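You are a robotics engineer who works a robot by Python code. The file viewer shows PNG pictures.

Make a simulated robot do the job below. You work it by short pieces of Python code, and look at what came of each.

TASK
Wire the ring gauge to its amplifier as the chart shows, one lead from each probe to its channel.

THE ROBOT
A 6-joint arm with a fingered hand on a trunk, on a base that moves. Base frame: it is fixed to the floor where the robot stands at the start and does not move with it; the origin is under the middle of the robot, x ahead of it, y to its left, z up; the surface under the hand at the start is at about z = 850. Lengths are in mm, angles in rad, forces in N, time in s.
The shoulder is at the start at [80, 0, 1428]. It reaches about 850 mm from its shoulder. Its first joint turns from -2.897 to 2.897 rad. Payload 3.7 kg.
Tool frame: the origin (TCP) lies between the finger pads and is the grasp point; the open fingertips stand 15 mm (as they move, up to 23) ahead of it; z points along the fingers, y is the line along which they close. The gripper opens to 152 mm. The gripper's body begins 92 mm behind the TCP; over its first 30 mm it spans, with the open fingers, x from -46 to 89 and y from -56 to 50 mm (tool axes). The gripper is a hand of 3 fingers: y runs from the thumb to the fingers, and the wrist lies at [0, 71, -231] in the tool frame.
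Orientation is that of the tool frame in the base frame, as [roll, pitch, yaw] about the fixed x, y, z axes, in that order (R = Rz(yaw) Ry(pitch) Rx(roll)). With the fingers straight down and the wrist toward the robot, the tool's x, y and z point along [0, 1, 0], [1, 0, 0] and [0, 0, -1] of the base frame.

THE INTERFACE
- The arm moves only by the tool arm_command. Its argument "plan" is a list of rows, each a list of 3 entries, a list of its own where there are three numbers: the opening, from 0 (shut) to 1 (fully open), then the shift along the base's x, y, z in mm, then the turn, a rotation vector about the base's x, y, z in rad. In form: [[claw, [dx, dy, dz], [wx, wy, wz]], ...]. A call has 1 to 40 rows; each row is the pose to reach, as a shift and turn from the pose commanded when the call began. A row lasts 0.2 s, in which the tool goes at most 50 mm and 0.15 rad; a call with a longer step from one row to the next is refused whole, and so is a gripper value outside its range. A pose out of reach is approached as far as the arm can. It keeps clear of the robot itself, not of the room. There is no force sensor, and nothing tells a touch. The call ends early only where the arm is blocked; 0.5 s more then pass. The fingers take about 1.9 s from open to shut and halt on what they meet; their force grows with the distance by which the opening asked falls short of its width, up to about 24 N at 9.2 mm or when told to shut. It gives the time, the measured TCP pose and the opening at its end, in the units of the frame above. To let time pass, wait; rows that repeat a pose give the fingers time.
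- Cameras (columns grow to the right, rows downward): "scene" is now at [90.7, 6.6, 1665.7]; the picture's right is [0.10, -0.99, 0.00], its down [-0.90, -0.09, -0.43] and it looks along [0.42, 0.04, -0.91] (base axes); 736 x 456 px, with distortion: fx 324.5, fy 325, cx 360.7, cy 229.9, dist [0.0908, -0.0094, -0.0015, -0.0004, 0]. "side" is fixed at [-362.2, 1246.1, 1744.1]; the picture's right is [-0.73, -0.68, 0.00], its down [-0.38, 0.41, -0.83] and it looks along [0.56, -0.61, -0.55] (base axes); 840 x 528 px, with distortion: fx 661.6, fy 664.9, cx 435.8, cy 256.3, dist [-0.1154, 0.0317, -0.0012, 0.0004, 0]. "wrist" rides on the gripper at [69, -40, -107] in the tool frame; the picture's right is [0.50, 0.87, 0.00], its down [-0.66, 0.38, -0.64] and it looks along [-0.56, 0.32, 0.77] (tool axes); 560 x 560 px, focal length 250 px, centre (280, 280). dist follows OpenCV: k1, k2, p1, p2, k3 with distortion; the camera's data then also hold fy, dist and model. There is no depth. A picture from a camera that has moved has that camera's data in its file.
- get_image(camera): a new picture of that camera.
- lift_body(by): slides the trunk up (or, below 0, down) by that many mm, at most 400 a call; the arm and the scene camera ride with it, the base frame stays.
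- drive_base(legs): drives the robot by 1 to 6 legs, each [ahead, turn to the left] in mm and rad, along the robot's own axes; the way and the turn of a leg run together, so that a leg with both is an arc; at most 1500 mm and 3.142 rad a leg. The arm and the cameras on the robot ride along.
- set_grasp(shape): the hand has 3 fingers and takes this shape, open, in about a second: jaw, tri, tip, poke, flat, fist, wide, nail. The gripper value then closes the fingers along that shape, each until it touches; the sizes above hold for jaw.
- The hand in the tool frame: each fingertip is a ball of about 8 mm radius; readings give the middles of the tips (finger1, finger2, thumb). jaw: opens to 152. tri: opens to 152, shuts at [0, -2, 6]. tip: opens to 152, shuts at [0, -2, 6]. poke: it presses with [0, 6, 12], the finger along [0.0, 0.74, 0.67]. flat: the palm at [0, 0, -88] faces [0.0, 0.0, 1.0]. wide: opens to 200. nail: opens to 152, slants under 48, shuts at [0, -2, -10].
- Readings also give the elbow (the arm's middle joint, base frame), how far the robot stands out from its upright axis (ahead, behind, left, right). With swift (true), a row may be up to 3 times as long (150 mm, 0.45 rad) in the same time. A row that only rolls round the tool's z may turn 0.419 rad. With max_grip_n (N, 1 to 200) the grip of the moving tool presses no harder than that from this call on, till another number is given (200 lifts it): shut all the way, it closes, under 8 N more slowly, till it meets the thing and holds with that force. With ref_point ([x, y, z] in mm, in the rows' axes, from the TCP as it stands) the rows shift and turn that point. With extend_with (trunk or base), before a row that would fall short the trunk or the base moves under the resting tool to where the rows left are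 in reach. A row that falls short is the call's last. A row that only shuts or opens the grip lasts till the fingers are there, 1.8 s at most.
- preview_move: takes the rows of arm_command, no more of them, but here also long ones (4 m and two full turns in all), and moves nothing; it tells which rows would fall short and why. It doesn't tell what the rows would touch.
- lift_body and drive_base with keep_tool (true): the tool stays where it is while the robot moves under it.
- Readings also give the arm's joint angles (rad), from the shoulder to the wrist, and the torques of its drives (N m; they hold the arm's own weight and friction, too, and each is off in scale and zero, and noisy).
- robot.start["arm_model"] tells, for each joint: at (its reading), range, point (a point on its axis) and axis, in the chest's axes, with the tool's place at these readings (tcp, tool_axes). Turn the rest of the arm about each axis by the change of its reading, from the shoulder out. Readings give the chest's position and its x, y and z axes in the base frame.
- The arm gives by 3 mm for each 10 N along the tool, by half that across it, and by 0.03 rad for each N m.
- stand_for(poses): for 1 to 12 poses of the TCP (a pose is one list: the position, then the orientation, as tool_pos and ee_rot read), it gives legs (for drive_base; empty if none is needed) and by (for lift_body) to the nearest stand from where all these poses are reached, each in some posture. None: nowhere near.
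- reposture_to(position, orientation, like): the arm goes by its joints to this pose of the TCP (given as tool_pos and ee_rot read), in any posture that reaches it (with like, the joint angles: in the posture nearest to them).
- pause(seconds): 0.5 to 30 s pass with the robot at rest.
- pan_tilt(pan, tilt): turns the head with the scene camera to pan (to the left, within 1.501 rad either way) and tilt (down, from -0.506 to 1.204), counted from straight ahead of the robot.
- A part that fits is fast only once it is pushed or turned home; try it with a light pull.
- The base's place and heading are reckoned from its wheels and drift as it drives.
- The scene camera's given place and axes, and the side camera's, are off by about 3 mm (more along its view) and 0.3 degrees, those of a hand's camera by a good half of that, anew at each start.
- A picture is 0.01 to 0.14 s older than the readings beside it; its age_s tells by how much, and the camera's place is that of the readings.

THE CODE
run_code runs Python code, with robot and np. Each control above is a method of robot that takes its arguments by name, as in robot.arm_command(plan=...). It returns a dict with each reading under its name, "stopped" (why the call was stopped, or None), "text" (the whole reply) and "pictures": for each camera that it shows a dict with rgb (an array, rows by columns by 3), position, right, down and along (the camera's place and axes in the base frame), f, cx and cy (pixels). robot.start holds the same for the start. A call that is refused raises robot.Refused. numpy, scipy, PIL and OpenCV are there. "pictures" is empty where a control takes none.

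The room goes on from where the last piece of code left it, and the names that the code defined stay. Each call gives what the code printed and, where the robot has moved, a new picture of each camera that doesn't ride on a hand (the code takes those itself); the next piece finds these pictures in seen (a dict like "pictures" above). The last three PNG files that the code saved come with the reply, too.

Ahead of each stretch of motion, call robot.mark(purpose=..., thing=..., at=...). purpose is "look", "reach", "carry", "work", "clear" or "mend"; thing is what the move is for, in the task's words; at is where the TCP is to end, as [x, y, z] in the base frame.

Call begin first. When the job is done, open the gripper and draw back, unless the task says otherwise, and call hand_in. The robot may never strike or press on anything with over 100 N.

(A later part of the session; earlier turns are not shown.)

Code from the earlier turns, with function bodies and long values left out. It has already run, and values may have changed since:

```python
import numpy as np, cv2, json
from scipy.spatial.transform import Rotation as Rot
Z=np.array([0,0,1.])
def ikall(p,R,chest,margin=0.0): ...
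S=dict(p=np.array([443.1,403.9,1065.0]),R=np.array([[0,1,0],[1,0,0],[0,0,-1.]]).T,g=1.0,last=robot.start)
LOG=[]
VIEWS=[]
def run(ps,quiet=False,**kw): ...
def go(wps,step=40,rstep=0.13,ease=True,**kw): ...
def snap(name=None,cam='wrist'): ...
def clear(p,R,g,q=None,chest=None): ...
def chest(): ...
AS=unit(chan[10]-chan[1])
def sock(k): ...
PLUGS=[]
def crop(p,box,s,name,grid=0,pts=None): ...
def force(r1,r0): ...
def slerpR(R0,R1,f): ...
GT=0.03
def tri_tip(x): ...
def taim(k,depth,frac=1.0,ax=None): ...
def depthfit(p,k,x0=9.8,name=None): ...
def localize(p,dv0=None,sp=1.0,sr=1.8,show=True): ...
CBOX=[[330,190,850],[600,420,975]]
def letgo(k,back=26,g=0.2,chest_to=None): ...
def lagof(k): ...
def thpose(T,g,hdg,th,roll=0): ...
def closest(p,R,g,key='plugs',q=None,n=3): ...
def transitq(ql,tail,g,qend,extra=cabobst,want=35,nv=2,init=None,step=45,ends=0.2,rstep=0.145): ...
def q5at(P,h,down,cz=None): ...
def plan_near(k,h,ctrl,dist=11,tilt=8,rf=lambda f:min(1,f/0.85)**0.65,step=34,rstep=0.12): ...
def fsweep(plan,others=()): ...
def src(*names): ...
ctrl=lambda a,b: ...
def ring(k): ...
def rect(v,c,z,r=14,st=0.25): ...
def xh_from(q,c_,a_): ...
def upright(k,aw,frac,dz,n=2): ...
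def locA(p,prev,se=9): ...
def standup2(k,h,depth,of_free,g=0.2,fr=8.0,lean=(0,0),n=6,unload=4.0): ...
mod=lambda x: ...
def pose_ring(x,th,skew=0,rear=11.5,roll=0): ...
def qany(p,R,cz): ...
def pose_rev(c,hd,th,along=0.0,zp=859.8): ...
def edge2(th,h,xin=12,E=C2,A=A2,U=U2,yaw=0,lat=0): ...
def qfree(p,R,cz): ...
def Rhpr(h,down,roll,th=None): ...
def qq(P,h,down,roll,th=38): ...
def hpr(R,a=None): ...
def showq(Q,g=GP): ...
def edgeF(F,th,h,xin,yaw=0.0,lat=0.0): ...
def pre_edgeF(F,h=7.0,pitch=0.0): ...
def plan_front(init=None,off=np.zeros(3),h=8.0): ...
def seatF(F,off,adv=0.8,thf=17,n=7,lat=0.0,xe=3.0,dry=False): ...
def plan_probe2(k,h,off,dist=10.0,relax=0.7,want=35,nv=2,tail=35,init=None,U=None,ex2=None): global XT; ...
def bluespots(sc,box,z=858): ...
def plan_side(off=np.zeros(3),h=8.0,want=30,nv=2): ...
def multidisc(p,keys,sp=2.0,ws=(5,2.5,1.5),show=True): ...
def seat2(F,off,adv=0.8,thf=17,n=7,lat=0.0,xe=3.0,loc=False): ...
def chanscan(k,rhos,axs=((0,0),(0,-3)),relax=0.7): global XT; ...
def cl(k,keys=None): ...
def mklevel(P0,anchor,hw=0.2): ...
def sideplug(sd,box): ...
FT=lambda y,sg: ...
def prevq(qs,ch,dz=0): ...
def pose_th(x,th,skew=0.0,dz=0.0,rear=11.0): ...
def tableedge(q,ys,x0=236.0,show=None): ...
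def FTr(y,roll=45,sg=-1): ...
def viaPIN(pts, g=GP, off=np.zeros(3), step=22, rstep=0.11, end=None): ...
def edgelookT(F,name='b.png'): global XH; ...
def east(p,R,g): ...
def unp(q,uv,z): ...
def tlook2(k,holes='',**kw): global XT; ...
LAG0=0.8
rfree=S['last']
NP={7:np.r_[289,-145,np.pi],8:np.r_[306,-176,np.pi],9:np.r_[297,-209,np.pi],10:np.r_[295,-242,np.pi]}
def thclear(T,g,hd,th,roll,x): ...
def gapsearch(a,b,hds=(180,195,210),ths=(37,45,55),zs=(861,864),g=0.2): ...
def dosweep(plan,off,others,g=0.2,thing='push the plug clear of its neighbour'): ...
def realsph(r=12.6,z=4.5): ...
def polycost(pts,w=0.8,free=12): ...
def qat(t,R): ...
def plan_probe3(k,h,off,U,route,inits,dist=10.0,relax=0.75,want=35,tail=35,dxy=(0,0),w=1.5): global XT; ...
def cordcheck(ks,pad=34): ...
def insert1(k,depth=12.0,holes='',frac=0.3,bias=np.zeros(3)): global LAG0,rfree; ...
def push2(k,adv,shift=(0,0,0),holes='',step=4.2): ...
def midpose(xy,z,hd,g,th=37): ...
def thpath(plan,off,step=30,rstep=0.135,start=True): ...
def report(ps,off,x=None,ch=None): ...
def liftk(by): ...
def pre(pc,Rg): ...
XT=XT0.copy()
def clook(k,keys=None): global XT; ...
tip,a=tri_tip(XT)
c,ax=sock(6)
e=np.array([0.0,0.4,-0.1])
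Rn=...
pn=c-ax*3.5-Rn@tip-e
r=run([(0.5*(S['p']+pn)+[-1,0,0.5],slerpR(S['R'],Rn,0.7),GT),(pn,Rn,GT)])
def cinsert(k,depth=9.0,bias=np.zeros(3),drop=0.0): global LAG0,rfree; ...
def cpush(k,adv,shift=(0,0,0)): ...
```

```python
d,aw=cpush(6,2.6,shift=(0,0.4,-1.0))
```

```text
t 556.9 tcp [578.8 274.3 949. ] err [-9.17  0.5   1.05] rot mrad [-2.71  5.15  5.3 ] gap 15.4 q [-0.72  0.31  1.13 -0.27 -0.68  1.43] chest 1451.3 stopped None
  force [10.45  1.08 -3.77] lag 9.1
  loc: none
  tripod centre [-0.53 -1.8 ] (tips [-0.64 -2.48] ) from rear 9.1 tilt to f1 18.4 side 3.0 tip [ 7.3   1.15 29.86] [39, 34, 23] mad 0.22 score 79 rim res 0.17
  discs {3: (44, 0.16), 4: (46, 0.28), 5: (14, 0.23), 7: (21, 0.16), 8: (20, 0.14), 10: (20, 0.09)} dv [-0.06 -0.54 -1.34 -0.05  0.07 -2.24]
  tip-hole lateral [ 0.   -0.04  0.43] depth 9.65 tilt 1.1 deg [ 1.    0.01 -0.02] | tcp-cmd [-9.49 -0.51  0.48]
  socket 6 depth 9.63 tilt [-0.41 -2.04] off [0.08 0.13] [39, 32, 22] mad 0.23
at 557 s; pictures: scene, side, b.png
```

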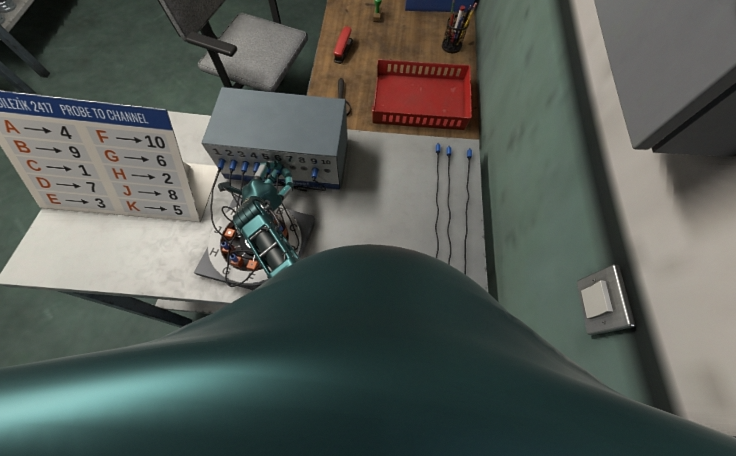

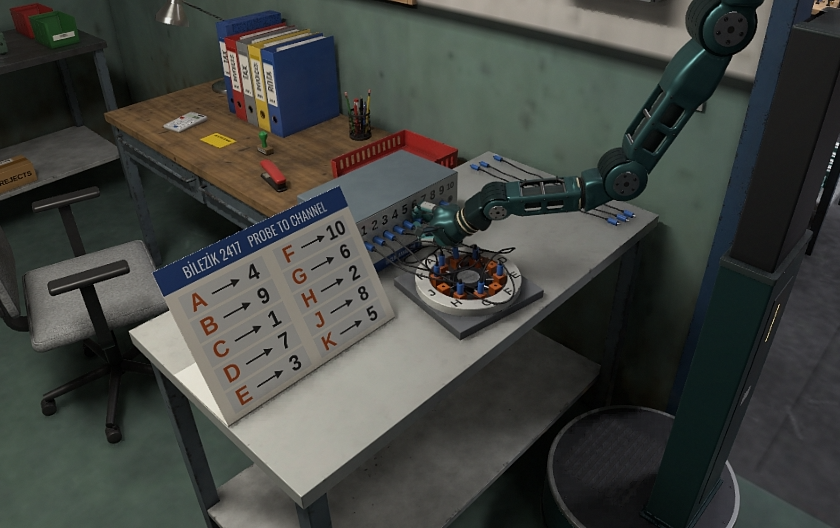

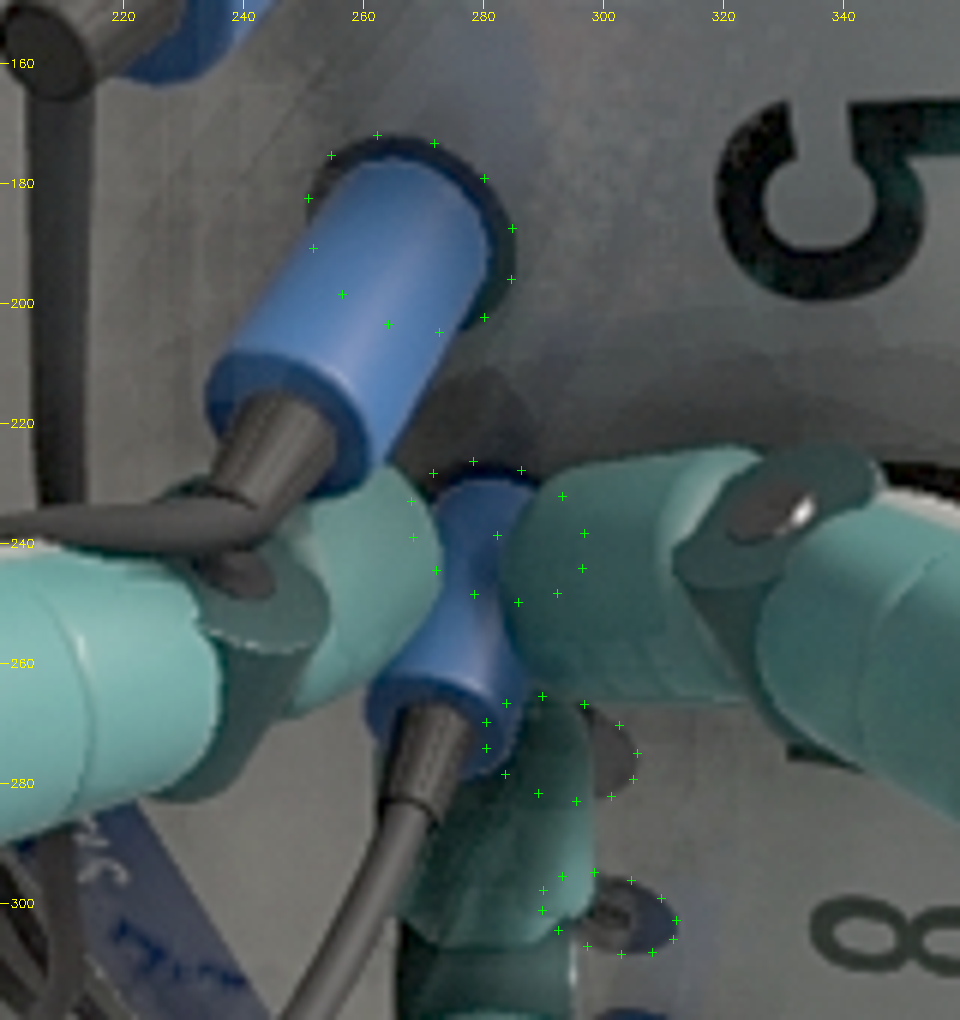

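```python
def cpull(k,extra=0.8,pull=2.4,dz=0.0):
    c,ax=sock(k); lag=lagof(k)-LAG0; p0=S['p'].copy(); R=S['R']; back=lag+pull
    r=run(([(p0+ax*extra,R,GT)] if extra else [])+[(p0-ax*back*0.5+Z*dz*0.5,R,GT),(p0-ax*back+Z*dz,R,GT)]); print('  force',force(r,rfree),'lag %.1f'%(lagof(k)-LAG0))
    clook(k); return depthfit(VIEWS[-1],k,x0=9.4)
dd=cpull(6,0.8,2.6,dz=1.2)
```

```text
t 557.9 tcp [578.4 274.1 950.8] err [2.17 0.31 1.65] rot mrad [-0.56  5.09  1.93] gap 15.0 q [-0.73  0.29  1.17 -0.28 -0.69  1.44] chest 1450.1 stopped None
  force [-0.1   2.15 -3.7 ] lag -2.2
  loc: none
  tripod centre [-0.56 -1.99] (tips [-0.64 -2.48] ) from rear 8.0 tilt to f1 17.7 side 3.7 tip [ 7.51  0.64 30.95] [36, 31, 24] mad 0.17 score 78 rim res 0.08
  discs {3: (47, 0.16), 4: (48, 0.27), 5: (14, 0.27), 6: (7, 0.33), 7: (19, 0.08), 8: (19, 0.13), 9: (6, 0.22), 10: (20, 0.07)} dv [-0.46 -0.15  0.09 -0.11  0.12 -2.59]
  tip-hole lateral [ 0.   -0.02  0.29] depth 9.54 tilt 2.1 deg [ 1.    0.01 -0.03] | tcp-cmd [ 1.11 -0.74 -0.26]
  socket 6 depth 9.61 tilt [-0.78 -2.66] off [0.13 0.23] [37, 31, 24] mad 0.20
at 558 s; pictures: scene, side, b.png
```

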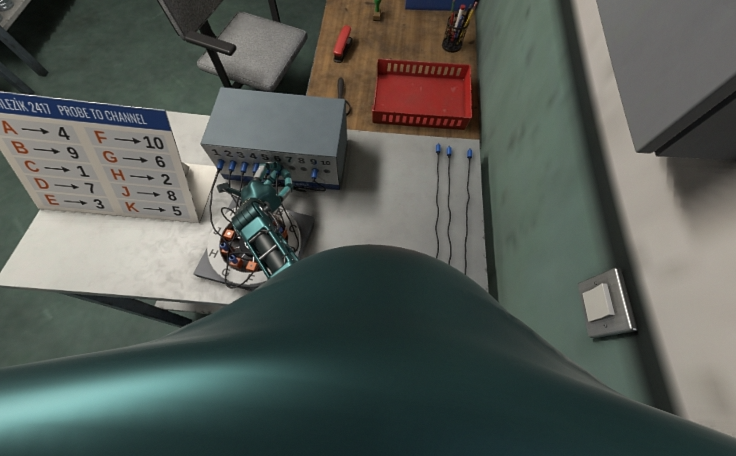

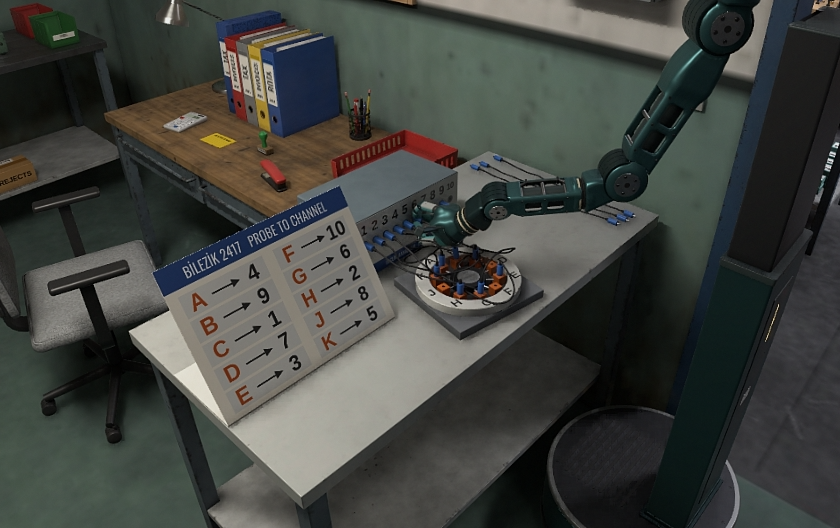

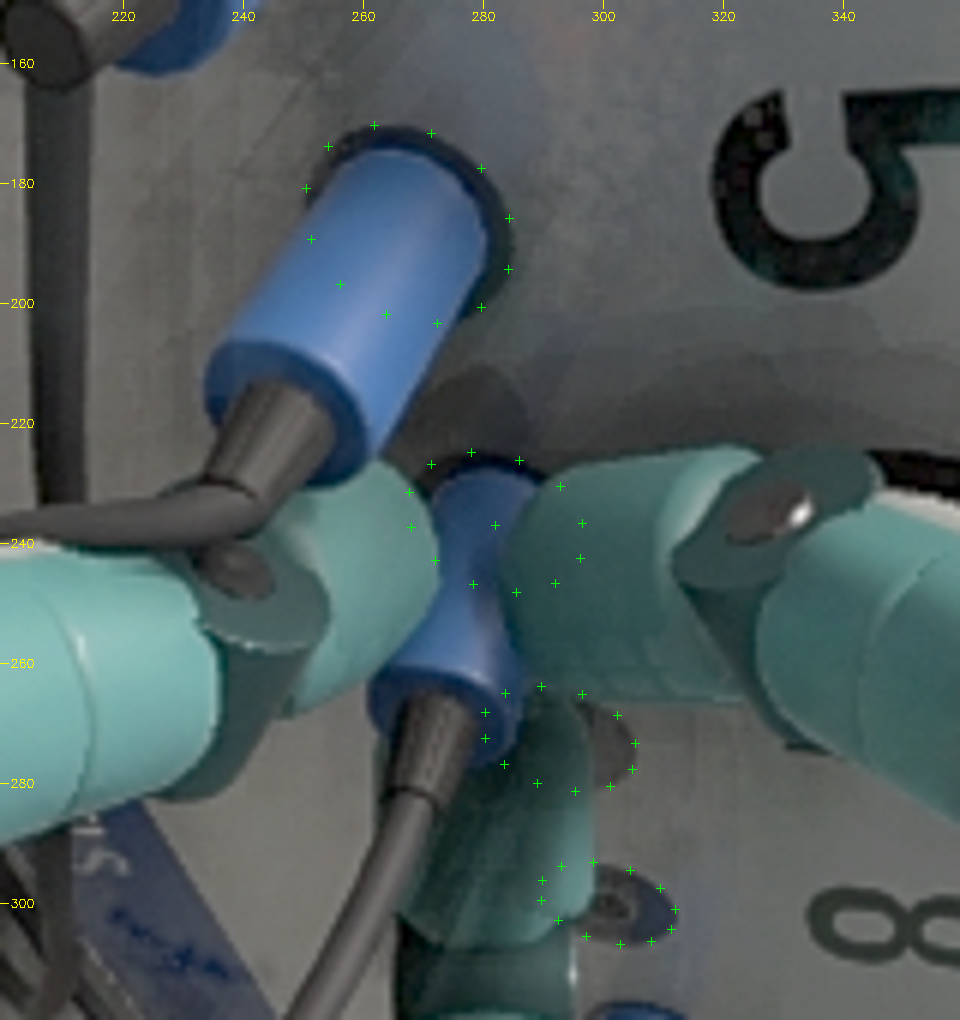

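```python
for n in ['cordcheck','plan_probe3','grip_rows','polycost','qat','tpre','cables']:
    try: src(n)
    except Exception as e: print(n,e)
from PIL import Image
for cam,nm in (('scene','a.png'),('side','b.png'),('wrist','c.png')):
    p=snap(cam=cam) if cam!='wrist' else snap()
    Image.fromarray(p['rgb']).resize((p['rgb'].shape[1]*2,p['rgb'].shape[0]*2),Image.LANCZOS).save(nm)
print(NP)
```

```text
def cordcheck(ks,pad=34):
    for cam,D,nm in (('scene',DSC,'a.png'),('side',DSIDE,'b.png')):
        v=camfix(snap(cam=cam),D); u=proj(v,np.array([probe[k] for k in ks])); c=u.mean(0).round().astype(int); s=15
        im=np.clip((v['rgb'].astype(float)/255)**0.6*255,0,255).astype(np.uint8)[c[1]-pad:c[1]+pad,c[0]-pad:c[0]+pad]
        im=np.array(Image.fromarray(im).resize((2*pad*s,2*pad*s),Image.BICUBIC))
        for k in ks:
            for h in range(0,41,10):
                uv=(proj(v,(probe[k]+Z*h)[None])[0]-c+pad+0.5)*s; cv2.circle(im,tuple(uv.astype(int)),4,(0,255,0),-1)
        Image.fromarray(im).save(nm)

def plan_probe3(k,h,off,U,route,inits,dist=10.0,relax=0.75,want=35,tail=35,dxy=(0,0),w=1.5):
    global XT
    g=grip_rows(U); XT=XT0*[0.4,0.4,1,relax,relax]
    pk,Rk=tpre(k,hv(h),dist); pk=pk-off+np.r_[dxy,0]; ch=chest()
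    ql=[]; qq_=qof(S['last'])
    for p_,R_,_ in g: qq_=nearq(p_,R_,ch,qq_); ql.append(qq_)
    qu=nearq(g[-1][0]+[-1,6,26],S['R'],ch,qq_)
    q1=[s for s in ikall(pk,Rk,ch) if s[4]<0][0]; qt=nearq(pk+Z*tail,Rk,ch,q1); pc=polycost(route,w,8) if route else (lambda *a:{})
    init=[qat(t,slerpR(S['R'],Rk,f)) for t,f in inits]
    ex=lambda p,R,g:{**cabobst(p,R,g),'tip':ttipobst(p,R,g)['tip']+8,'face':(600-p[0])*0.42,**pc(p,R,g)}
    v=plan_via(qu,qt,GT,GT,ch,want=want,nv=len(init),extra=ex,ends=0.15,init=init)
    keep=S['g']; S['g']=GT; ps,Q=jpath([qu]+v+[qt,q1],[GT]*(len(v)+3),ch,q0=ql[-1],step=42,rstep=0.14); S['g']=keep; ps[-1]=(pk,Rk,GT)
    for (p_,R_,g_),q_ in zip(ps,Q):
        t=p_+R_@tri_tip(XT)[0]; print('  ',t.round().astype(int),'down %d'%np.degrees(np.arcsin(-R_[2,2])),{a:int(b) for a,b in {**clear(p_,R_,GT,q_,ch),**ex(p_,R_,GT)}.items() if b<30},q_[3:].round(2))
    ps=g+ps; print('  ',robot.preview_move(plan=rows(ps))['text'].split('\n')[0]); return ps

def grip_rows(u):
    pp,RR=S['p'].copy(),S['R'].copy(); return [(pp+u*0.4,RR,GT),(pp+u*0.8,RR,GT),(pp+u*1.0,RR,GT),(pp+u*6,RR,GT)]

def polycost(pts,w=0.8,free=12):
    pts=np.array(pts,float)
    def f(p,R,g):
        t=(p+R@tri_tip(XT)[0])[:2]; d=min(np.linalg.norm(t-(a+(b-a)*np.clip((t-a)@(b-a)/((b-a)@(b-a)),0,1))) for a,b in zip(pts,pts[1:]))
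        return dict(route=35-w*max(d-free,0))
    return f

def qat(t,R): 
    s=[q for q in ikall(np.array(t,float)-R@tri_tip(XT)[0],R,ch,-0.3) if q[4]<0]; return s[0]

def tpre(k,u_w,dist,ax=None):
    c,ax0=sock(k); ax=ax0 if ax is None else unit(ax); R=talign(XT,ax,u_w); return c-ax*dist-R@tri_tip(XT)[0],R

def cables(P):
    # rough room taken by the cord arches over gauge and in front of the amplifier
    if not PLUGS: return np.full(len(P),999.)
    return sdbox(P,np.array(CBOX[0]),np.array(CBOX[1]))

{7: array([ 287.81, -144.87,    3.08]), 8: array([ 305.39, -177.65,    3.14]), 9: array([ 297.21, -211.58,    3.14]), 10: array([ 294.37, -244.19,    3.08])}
at 558 s; pictures: a.png, b.png, c.png
```

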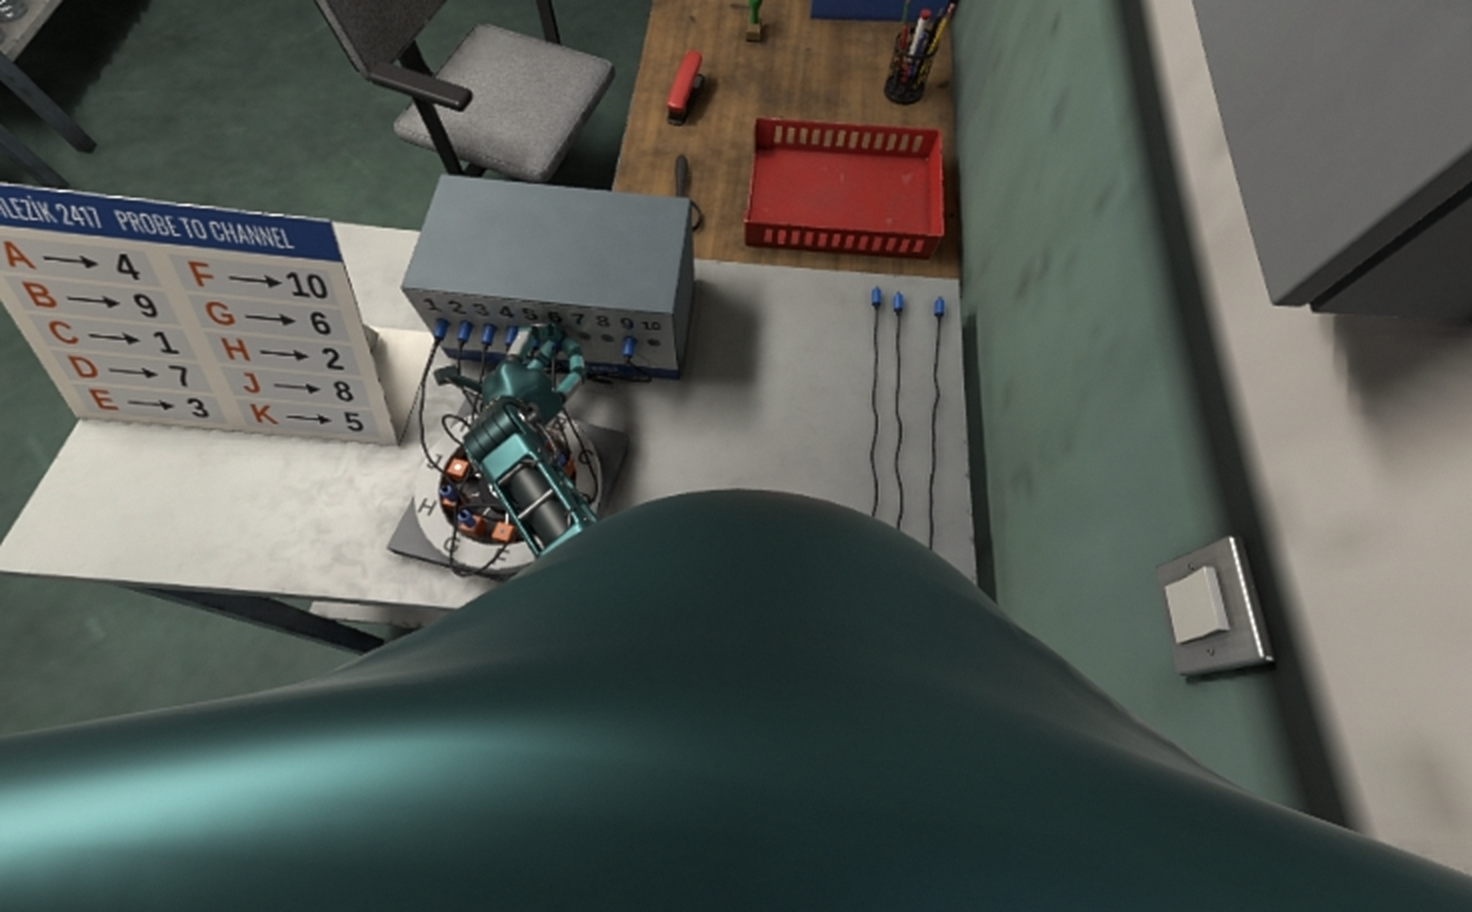

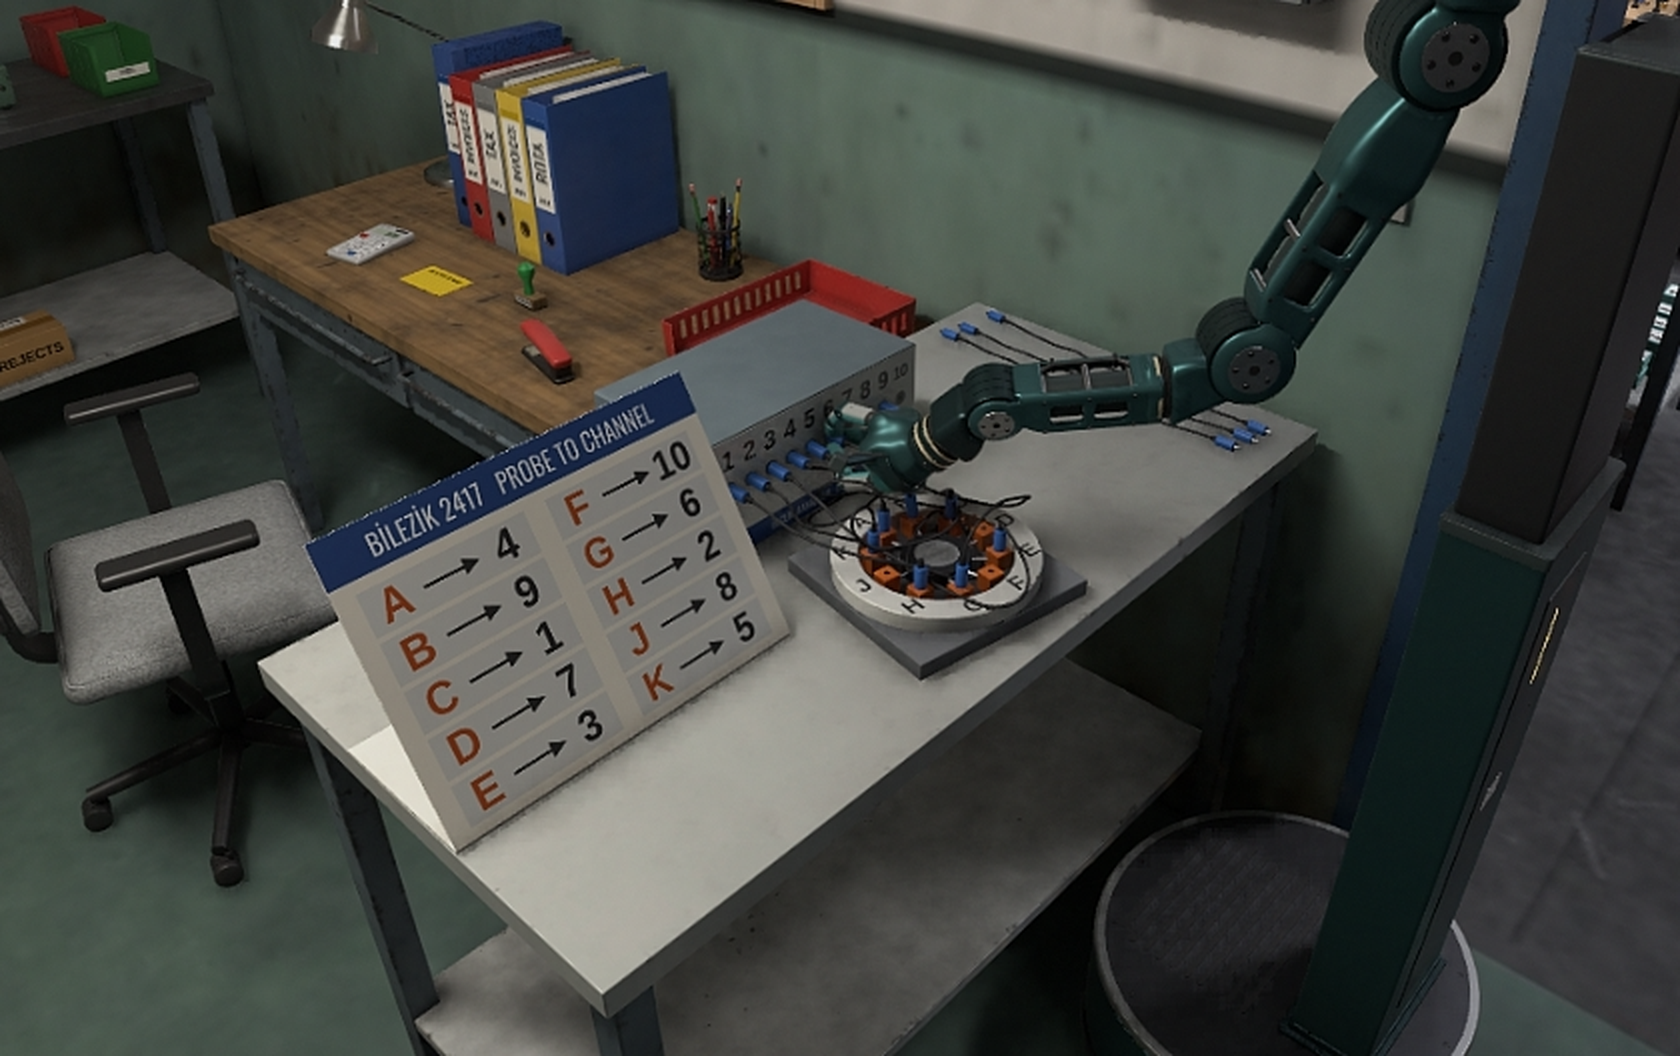

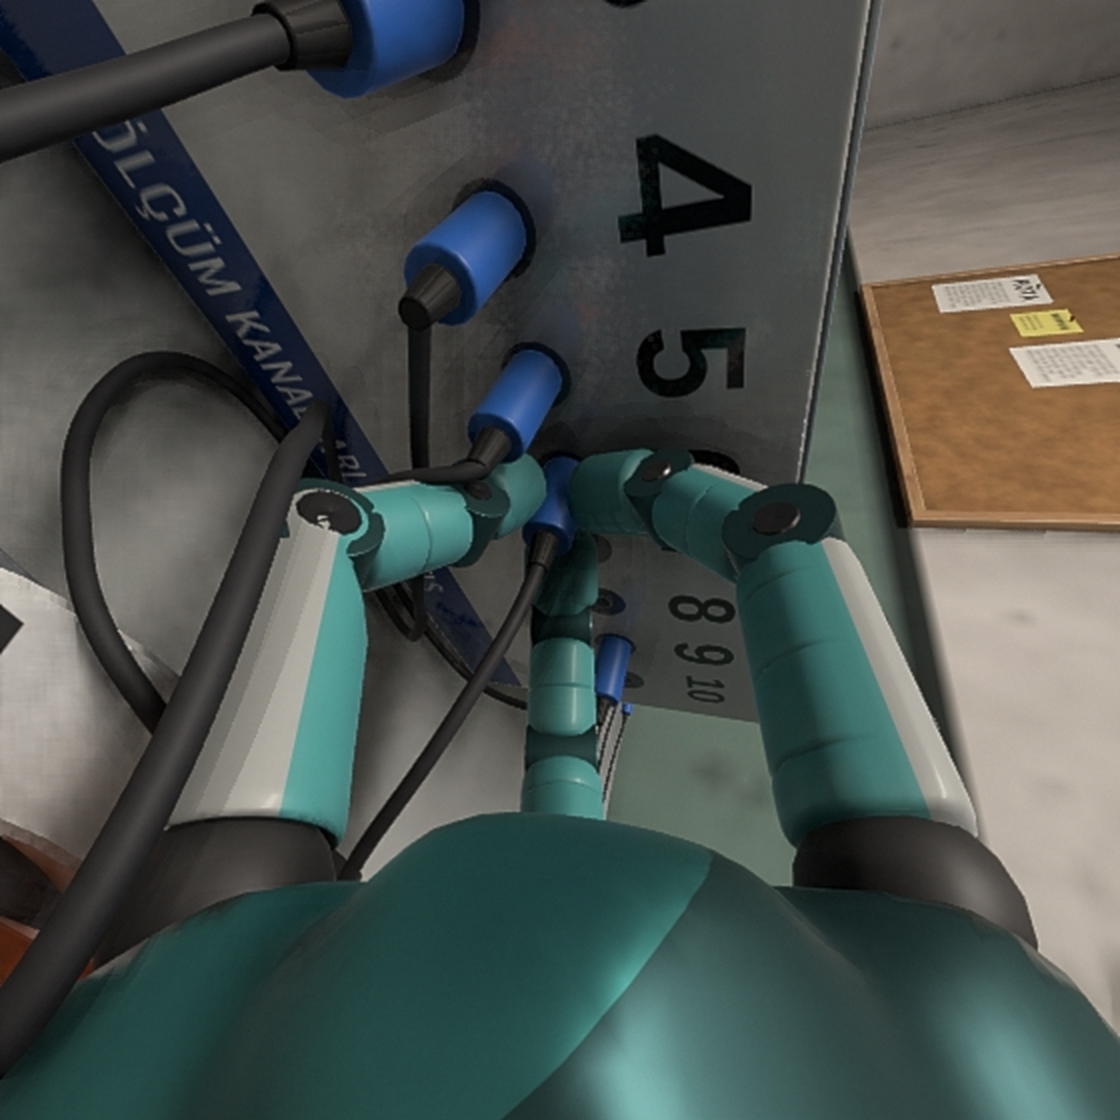

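```python
print(S['p'],S['R'].round(3),hpr(S['R']))
ps=letgo(6,back=22,g=0.16)
p1,R1,_=ps[-1]
off=np.array([2.2,0.3,1.6])
for p_,R_,g_ in ps: print(p_.round(1),{k:round(float(v),1) for k,v in clear(p_+off,R_,g_).items() if v<30},closest(p_+off,R_,g_,n=2)[0])
for d in ([-8,-12,14],[-14,-28,36],[-18,-50,62]):
    p_=p1+d; print(p_.round(1),{k:round(float(v),1) for k,v in clear(p_+off,R1,0.16).items() if v<30},closest(p_+off,R1,0.16,n=2))
print(CBOX)
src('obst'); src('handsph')
```

```text
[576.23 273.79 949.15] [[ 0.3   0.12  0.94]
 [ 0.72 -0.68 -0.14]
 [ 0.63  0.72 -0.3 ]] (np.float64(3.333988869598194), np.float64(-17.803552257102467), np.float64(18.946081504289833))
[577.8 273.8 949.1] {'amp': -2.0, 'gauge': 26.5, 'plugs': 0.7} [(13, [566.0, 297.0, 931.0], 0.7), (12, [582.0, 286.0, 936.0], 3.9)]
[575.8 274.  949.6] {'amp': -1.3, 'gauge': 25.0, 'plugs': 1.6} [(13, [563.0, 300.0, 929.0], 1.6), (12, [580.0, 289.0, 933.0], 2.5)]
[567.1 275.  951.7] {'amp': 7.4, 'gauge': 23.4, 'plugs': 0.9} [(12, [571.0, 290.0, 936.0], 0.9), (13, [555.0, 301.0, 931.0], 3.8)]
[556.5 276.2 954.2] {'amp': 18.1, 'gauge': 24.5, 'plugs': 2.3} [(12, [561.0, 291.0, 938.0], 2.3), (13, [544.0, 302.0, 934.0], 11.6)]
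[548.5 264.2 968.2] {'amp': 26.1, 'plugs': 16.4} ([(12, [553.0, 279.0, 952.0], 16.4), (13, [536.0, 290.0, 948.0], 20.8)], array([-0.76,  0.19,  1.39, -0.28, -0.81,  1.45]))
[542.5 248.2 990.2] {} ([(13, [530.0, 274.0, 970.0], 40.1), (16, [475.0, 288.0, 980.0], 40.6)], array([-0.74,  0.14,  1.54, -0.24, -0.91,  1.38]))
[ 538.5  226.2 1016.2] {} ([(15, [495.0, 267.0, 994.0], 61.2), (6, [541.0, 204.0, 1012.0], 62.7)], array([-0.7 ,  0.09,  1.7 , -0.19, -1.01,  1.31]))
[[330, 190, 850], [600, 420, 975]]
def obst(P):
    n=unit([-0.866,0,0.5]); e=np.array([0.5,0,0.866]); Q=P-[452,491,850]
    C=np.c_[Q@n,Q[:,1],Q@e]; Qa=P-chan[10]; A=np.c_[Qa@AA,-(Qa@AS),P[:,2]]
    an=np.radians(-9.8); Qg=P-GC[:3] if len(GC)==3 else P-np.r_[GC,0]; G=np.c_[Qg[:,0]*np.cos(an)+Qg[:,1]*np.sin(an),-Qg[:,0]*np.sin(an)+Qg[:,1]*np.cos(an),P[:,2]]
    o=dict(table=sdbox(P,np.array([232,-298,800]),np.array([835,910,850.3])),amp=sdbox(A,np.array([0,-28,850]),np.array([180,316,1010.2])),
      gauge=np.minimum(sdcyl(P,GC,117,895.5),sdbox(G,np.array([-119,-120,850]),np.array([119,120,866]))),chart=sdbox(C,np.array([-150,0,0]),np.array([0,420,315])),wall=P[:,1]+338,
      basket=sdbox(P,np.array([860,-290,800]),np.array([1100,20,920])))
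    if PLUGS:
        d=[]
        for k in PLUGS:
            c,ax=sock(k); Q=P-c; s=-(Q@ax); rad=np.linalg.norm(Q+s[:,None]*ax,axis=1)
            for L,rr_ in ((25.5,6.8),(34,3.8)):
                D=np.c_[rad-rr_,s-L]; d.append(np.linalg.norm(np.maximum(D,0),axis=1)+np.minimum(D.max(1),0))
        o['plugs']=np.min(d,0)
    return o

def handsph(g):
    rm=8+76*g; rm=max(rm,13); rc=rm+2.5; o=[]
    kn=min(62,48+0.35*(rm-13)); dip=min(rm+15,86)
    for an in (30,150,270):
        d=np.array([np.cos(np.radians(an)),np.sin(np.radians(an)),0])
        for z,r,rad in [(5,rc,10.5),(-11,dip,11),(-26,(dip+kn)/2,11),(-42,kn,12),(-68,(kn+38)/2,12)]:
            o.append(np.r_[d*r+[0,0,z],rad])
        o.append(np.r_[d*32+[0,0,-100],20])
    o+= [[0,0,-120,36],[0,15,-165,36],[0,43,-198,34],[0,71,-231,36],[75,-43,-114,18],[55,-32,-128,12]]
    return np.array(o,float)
at 558 s; pictures: none, as the robot has not moved
```

```python
p0,R0=S['p'].copy(),S['R'].copy()
c,ax=sock(6); lag=(p0-np.array(S['last']['tool_pos']))@ax-LAG0; pb=p0-ax*np.clip(lag,-4,4)*0.7; print(lag,pb-p0)
rel=[((0,0,0),0.11),((-2.5,-0.8,0.8),0.16),((-12,-1.0,3.5),0.16),((-23,-2,7),0.16),((-33,-12,19),0.16),((-40,-30,42),0.17),((-44,-54,70),0.18)]
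PS=[(pb+np.array(d,float),R0,g_) for d,g_ in rel]
for p_,R_,g_ in PS: print(p_.round(1),{k:round(float(v),1) for k,v in clear(p_+off,R_,g_).items() if v<30},closest(p_+off,R_,g_,n=2)[0])
gapsearch(NP[8],NP[9],hds=(190,200),ths=(40,44,50))
```

```text
-2.1998689897046937 [1.54 0.   0.  ]
[577.8 273.8 949.1] {'amp': -2.0, 'gauge': 26.5, 'plugs': 0.7} [(13, [566.0, 297.0, 931.0], 0.7), (12, [582.0, 286.0, 936.0], 3.9)]
[575.3 273.  949.9] {'amp': -0.7, 'gauge': 25.0, 'plugs': 1.8} [(13, [563.0, 299.0, 930.0], 1.8), (12, [579.0, 288.0, 934.0], 3.2)]
[565.8 272.8 952.6] {'amp': 8.8, 'gauge': 24.0, 'plugs': 2.8} [(12, [570.0, 288.0, 936.0], 2.8), (13, [553.0, 299.0, 932.0], 4.9)]
[554.8 271.8 956.1] {'amp': 19.8, 'gauge': 26.4, 'plugs': 6.3} [(12, [559.0, 287.0, 940.0], 6.3), (13, [542.0, 298.0, 936.0], 13.5)]
[544.8 261.8 968.1] {'amp': 29.8, 'plugs': 20.2} [(12, [549.0, 277.0, 952.0], 20.2), (16, [477.0, 302.0, 958.0], 22.8)]
[537.8 243.8 991.1] {} [(15, [494.0, 285.0, 969.0], 38.6), (16, [470.0, 284.0, 981.0], 40.0)]
[ 533.8  219.8 1019.1] {} [(15, [490.0, 261.0, 997.0], 62.7), (6, [536.0, 196.0, 1015.0], 64.6)]
40 190 [(861, [1.1, 312.4, -194.6], [-1.57, -2.7]), (864, [2.0, 312.4, -194.6], [-1.58, -2.71])]
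40 200 [(861, [1.1, 309.4, -194.6], [-1.51, -2.82]), (864, [2.0, 309.4, -194.6], [-1.52, -2.83])]
44 190 [(861, [1.1, 312.4, -194.6], [-1.55, -2.71]), (864, [2.0, 312.4, -194.6], [-1.56, -2.72])]
44 200 [(861, [1.1, 309.4, -194.6], [-1.49, -2.84]), (864, [2.0, 309.4, -194.6], [-1.5, -2.85])]
50 190 [(861, [1.1, 312.4, -194.6], [-1.52, -2.73]), (864, [2.0, 312.4, -194.6], [-1.53, -2.73])]
50 200 [(861, [1.1, 309.4, -194.6], [-1.45, -2.86]), (864, [2.0, 309.4, -194.6], [-1.46, -2.86])]
at 558 s; pictures: none, as the robot has not moved
```

```python
robot.mark(purpose='clear',thing='plug in channel 6',at=PS[-1][0].tolist())
r=run(PS,max_grip_n=8); PLUGS.append(6)
p=snap(); Image.fromarray(p['rgb']).resize((1120,1120),Image.LANCZOS).save('c.png')
v=snap(cam='side'); crop(v,(350,180,540,330),6,'b.png',20)
try:
    localize(p)
    for k in (5,6,4): print(k); depthfit(p,k,x0=9.4)
except Exception as e: print(e)
```

```text
t 559.9 tcp [ 535.7  220.  1019.5] err [1.93 0.21 0.35] rot mrad [-1.47  2.94 -3.95] gap 27.7 q [-0.69  0.07  1.74 -0.18 -1.02  1.3 ] chest 1449.8 stopped None
  loc [7] dv [-0.67 -0.78 -0.39 -0.21  0.45 -0.53] maxres 0.03
5
  socket 5 depth 8.56 tilt [1.13 1.23] off [-0.14  0.06] [137, 18, 4] mad 0.11
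6
  socket 6 depth 9.69 tilt [-3.02 -0.84] off [0.2  0.05] [100, 30, 29] mad 0.16
4
  socket 4 depth 9.40 tilt [0. 0.] off [0. 0.] [0, 0, 0] mad nan
at 560 s; pictures: scene, side, c.png, b.png
```

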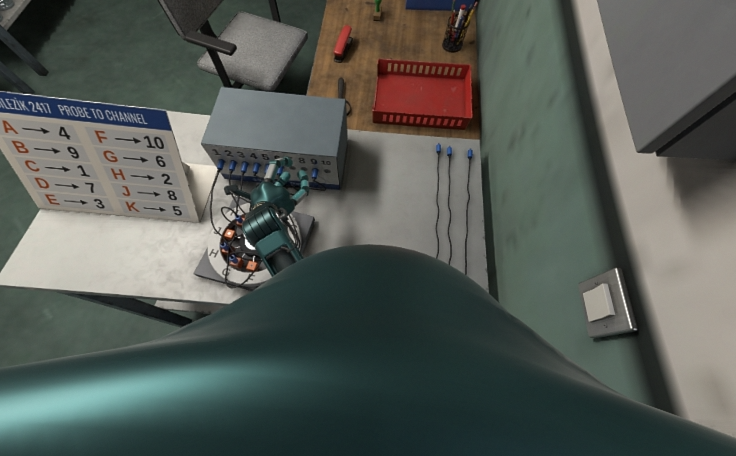

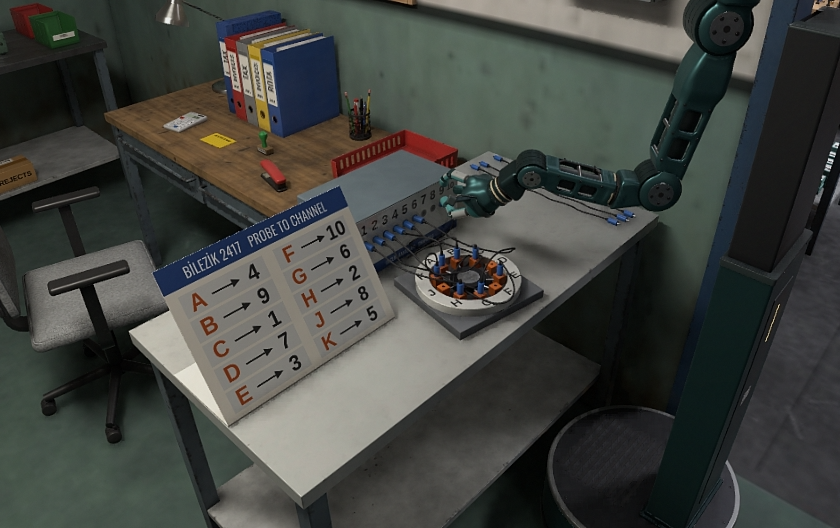

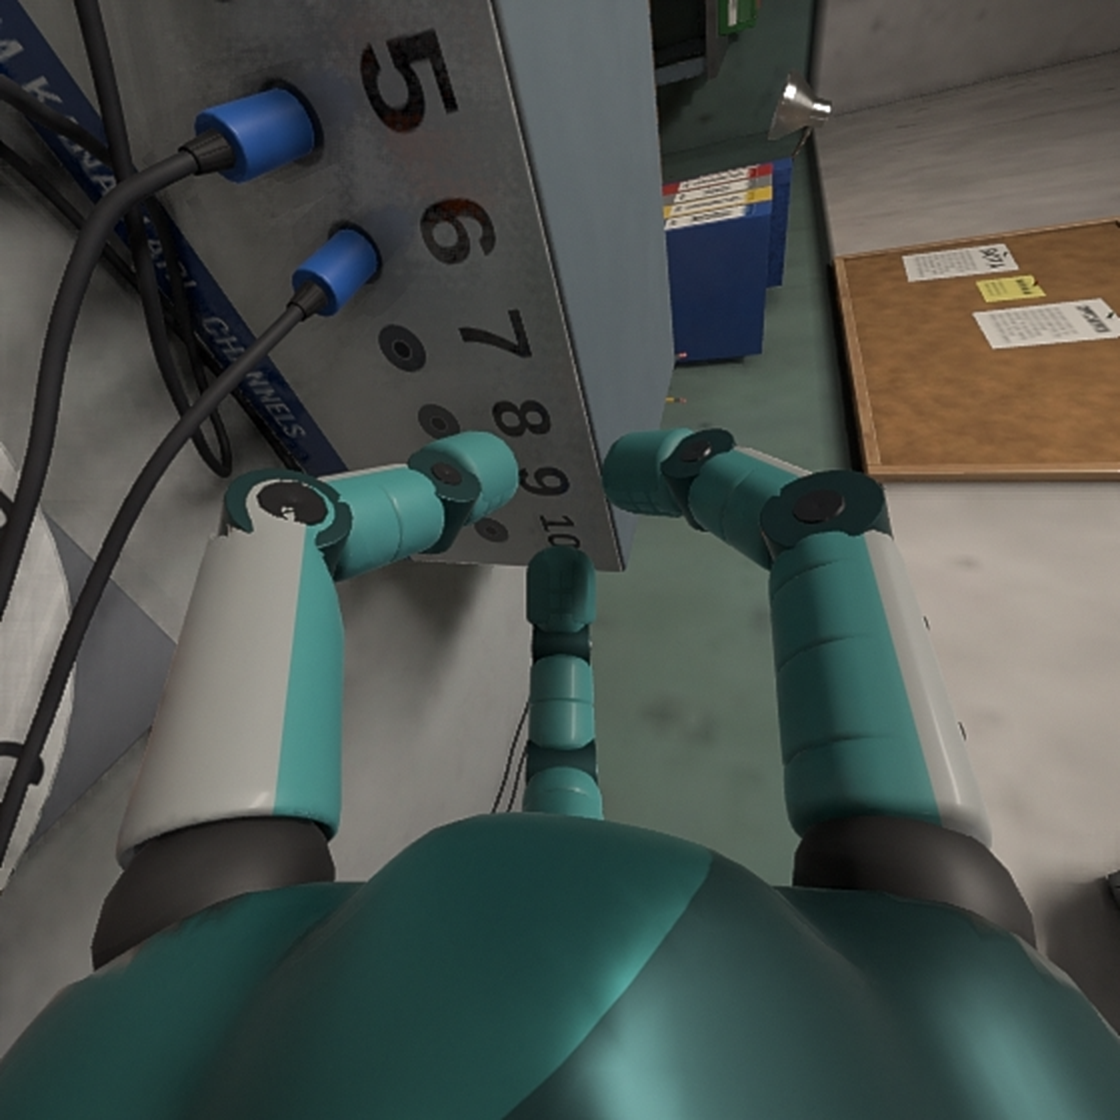

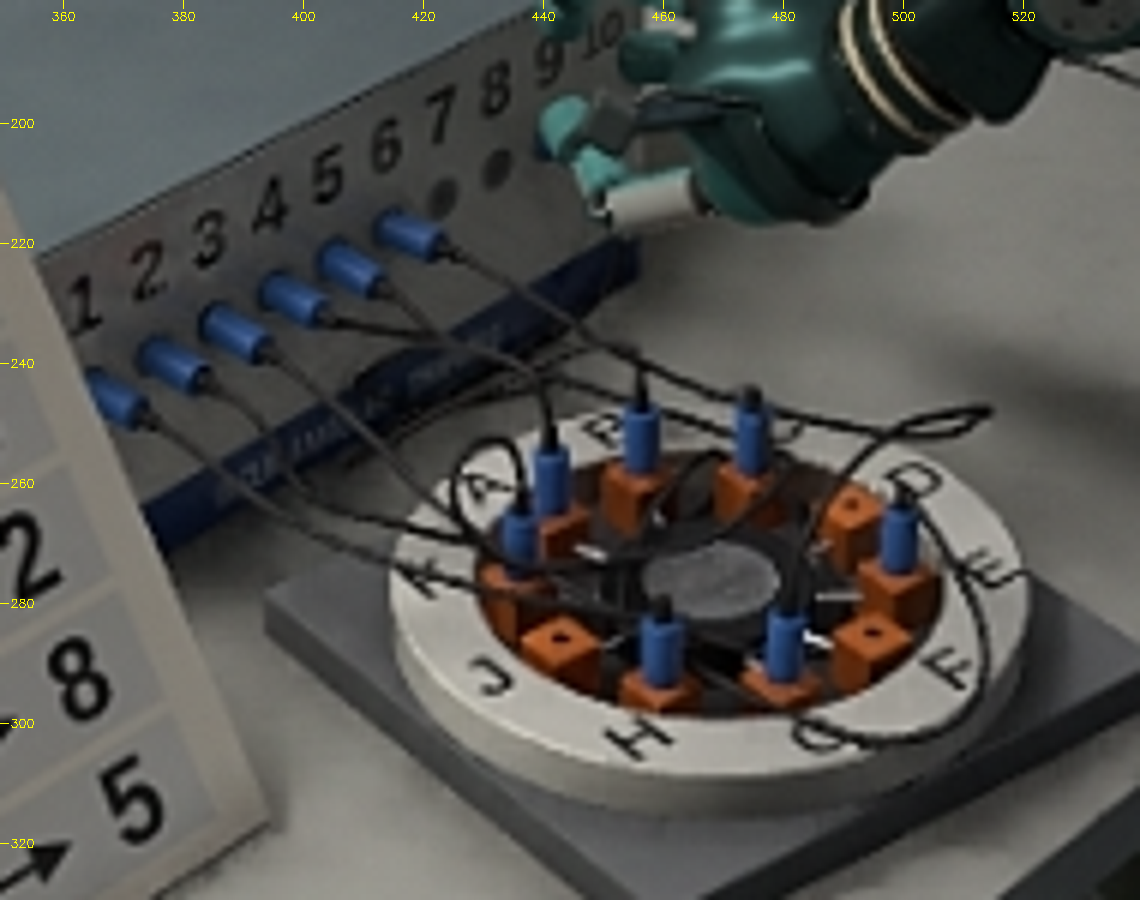

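```python
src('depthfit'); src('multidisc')
try:
    multidisc(p,[5,6,7,8,10],sp=1.3,ws=(4,2,1.5))
except Exception as e: print(e)
for k in (5,6): depthfit(p,k,x0=9.4)
crop(p,(70,20,230,200),6,'b.png',20)
```

```text
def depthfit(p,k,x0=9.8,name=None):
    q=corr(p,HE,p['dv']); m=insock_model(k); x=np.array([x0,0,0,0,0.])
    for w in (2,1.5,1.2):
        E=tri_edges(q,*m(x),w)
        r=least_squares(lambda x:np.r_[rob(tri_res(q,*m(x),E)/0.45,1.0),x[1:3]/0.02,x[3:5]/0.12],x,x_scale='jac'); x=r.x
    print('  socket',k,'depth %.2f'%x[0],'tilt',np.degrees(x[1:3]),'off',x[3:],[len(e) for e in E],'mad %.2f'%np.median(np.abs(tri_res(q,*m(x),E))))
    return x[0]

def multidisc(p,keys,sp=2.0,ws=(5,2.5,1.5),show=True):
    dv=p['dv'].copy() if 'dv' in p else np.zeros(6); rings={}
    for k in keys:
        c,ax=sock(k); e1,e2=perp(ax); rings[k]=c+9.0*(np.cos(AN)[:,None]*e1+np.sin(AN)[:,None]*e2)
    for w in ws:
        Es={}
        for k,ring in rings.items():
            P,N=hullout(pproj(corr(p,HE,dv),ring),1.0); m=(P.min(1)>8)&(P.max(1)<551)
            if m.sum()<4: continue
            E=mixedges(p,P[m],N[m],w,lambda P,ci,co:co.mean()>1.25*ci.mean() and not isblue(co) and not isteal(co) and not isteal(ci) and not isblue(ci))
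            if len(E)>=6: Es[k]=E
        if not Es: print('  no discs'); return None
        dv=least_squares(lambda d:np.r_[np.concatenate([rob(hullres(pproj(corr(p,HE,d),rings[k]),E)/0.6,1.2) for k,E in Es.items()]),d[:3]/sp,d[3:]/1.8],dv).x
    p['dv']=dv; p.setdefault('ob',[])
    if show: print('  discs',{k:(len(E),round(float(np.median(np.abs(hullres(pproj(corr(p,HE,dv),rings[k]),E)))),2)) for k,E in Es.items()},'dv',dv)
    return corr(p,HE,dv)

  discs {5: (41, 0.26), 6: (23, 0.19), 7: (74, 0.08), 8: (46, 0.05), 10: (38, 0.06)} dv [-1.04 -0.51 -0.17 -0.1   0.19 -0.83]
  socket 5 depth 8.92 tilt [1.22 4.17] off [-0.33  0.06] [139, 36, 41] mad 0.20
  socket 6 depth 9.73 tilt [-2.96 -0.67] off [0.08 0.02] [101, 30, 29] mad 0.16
at 560 s; pictures: b.png
```

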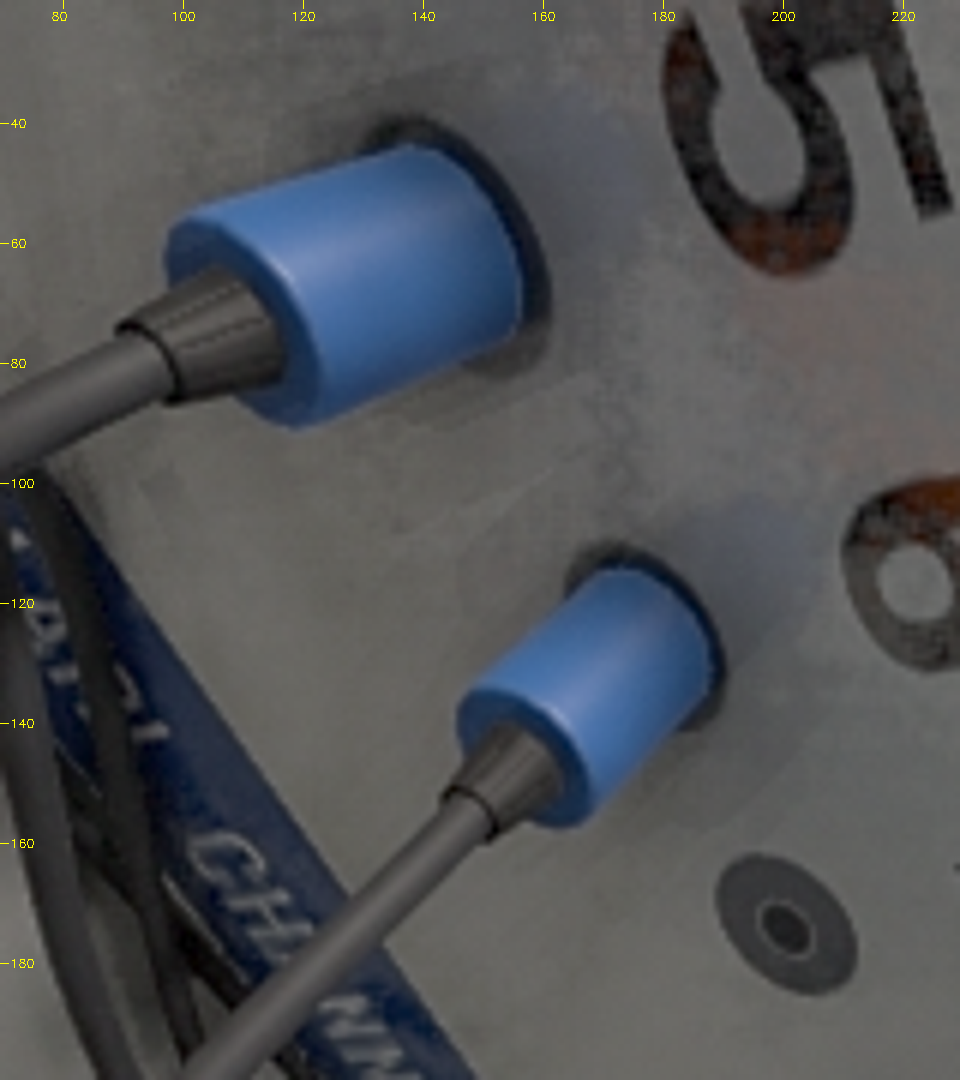

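```python
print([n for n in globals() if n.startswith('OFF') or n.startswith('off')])
T8=np.array([309.0,-194.6,882]); pe,Re,_=thpose(T8,0.2,200,44,0)
qe=[q for q in ikall(pe,Re,chest()) if q[4]<0]; print(np.round(qe,2))
qe=qe[0]
ps,Q=transitq([],[(pe+Z*40,Re),(pe,Re)],0.2,qe)
print(np.round(Q,2))
```

```text
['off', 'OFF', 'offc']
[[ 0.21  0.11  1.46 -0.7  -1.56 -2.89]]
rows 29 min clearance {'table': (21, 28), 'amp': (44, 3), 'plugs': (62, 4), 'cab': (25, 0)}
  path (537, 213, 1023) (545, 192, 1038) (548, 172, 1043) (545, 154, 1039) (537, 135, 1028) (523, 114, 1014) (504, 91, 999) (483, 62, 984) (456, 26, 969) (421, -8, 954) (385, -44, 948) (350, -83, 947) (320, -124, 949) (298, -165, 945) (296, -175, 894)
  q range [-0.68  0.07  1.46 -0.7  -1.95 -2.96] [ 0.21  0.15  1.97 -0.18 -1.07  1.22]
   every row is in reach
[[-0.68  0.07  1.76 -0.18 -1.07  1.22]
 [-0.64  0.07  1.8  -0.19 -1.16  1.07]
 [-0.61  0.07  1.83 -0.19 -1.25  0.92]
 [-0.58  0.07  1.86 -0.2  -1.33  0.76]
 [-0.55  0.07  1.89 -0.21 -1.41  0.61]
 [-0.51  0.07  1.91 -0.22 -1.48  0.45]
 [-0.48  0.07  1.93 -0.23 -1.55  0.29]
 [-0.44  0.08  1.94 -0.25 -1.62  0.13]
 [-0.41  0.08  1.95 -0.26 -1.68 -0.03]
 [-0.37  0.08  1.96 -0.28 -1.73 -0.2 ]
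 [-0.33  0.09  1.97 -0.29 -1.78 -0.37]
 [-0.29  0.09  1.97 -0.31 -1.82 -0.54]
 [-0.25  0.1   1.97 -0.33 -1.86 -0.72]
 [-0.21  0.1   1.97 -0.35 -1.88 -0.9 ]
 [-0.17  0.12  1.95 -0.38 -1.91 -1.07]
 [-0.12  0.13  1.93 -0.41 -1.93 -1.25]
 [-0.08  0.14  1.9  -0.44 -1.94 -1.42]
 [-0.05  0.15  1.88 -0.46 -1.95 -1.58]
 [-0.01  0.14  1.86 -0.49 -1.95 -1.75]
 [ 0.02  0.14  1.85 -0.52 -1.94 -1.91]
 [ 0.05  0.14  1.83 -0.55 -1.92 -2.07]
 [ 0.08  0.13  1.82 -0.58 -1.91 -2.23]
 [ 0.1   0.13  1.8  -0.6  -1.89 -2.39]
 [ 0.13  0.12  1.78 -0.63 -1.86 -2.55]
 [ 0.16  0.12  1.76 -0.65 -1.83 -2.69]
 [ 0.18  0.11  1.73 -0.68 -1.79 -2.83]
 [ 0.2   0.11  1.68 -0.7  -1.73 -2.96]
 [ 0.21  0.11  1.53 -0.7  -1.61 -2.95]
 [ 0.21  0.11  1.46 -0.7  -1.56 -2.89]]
at 560 s; pictures: scene, side
```

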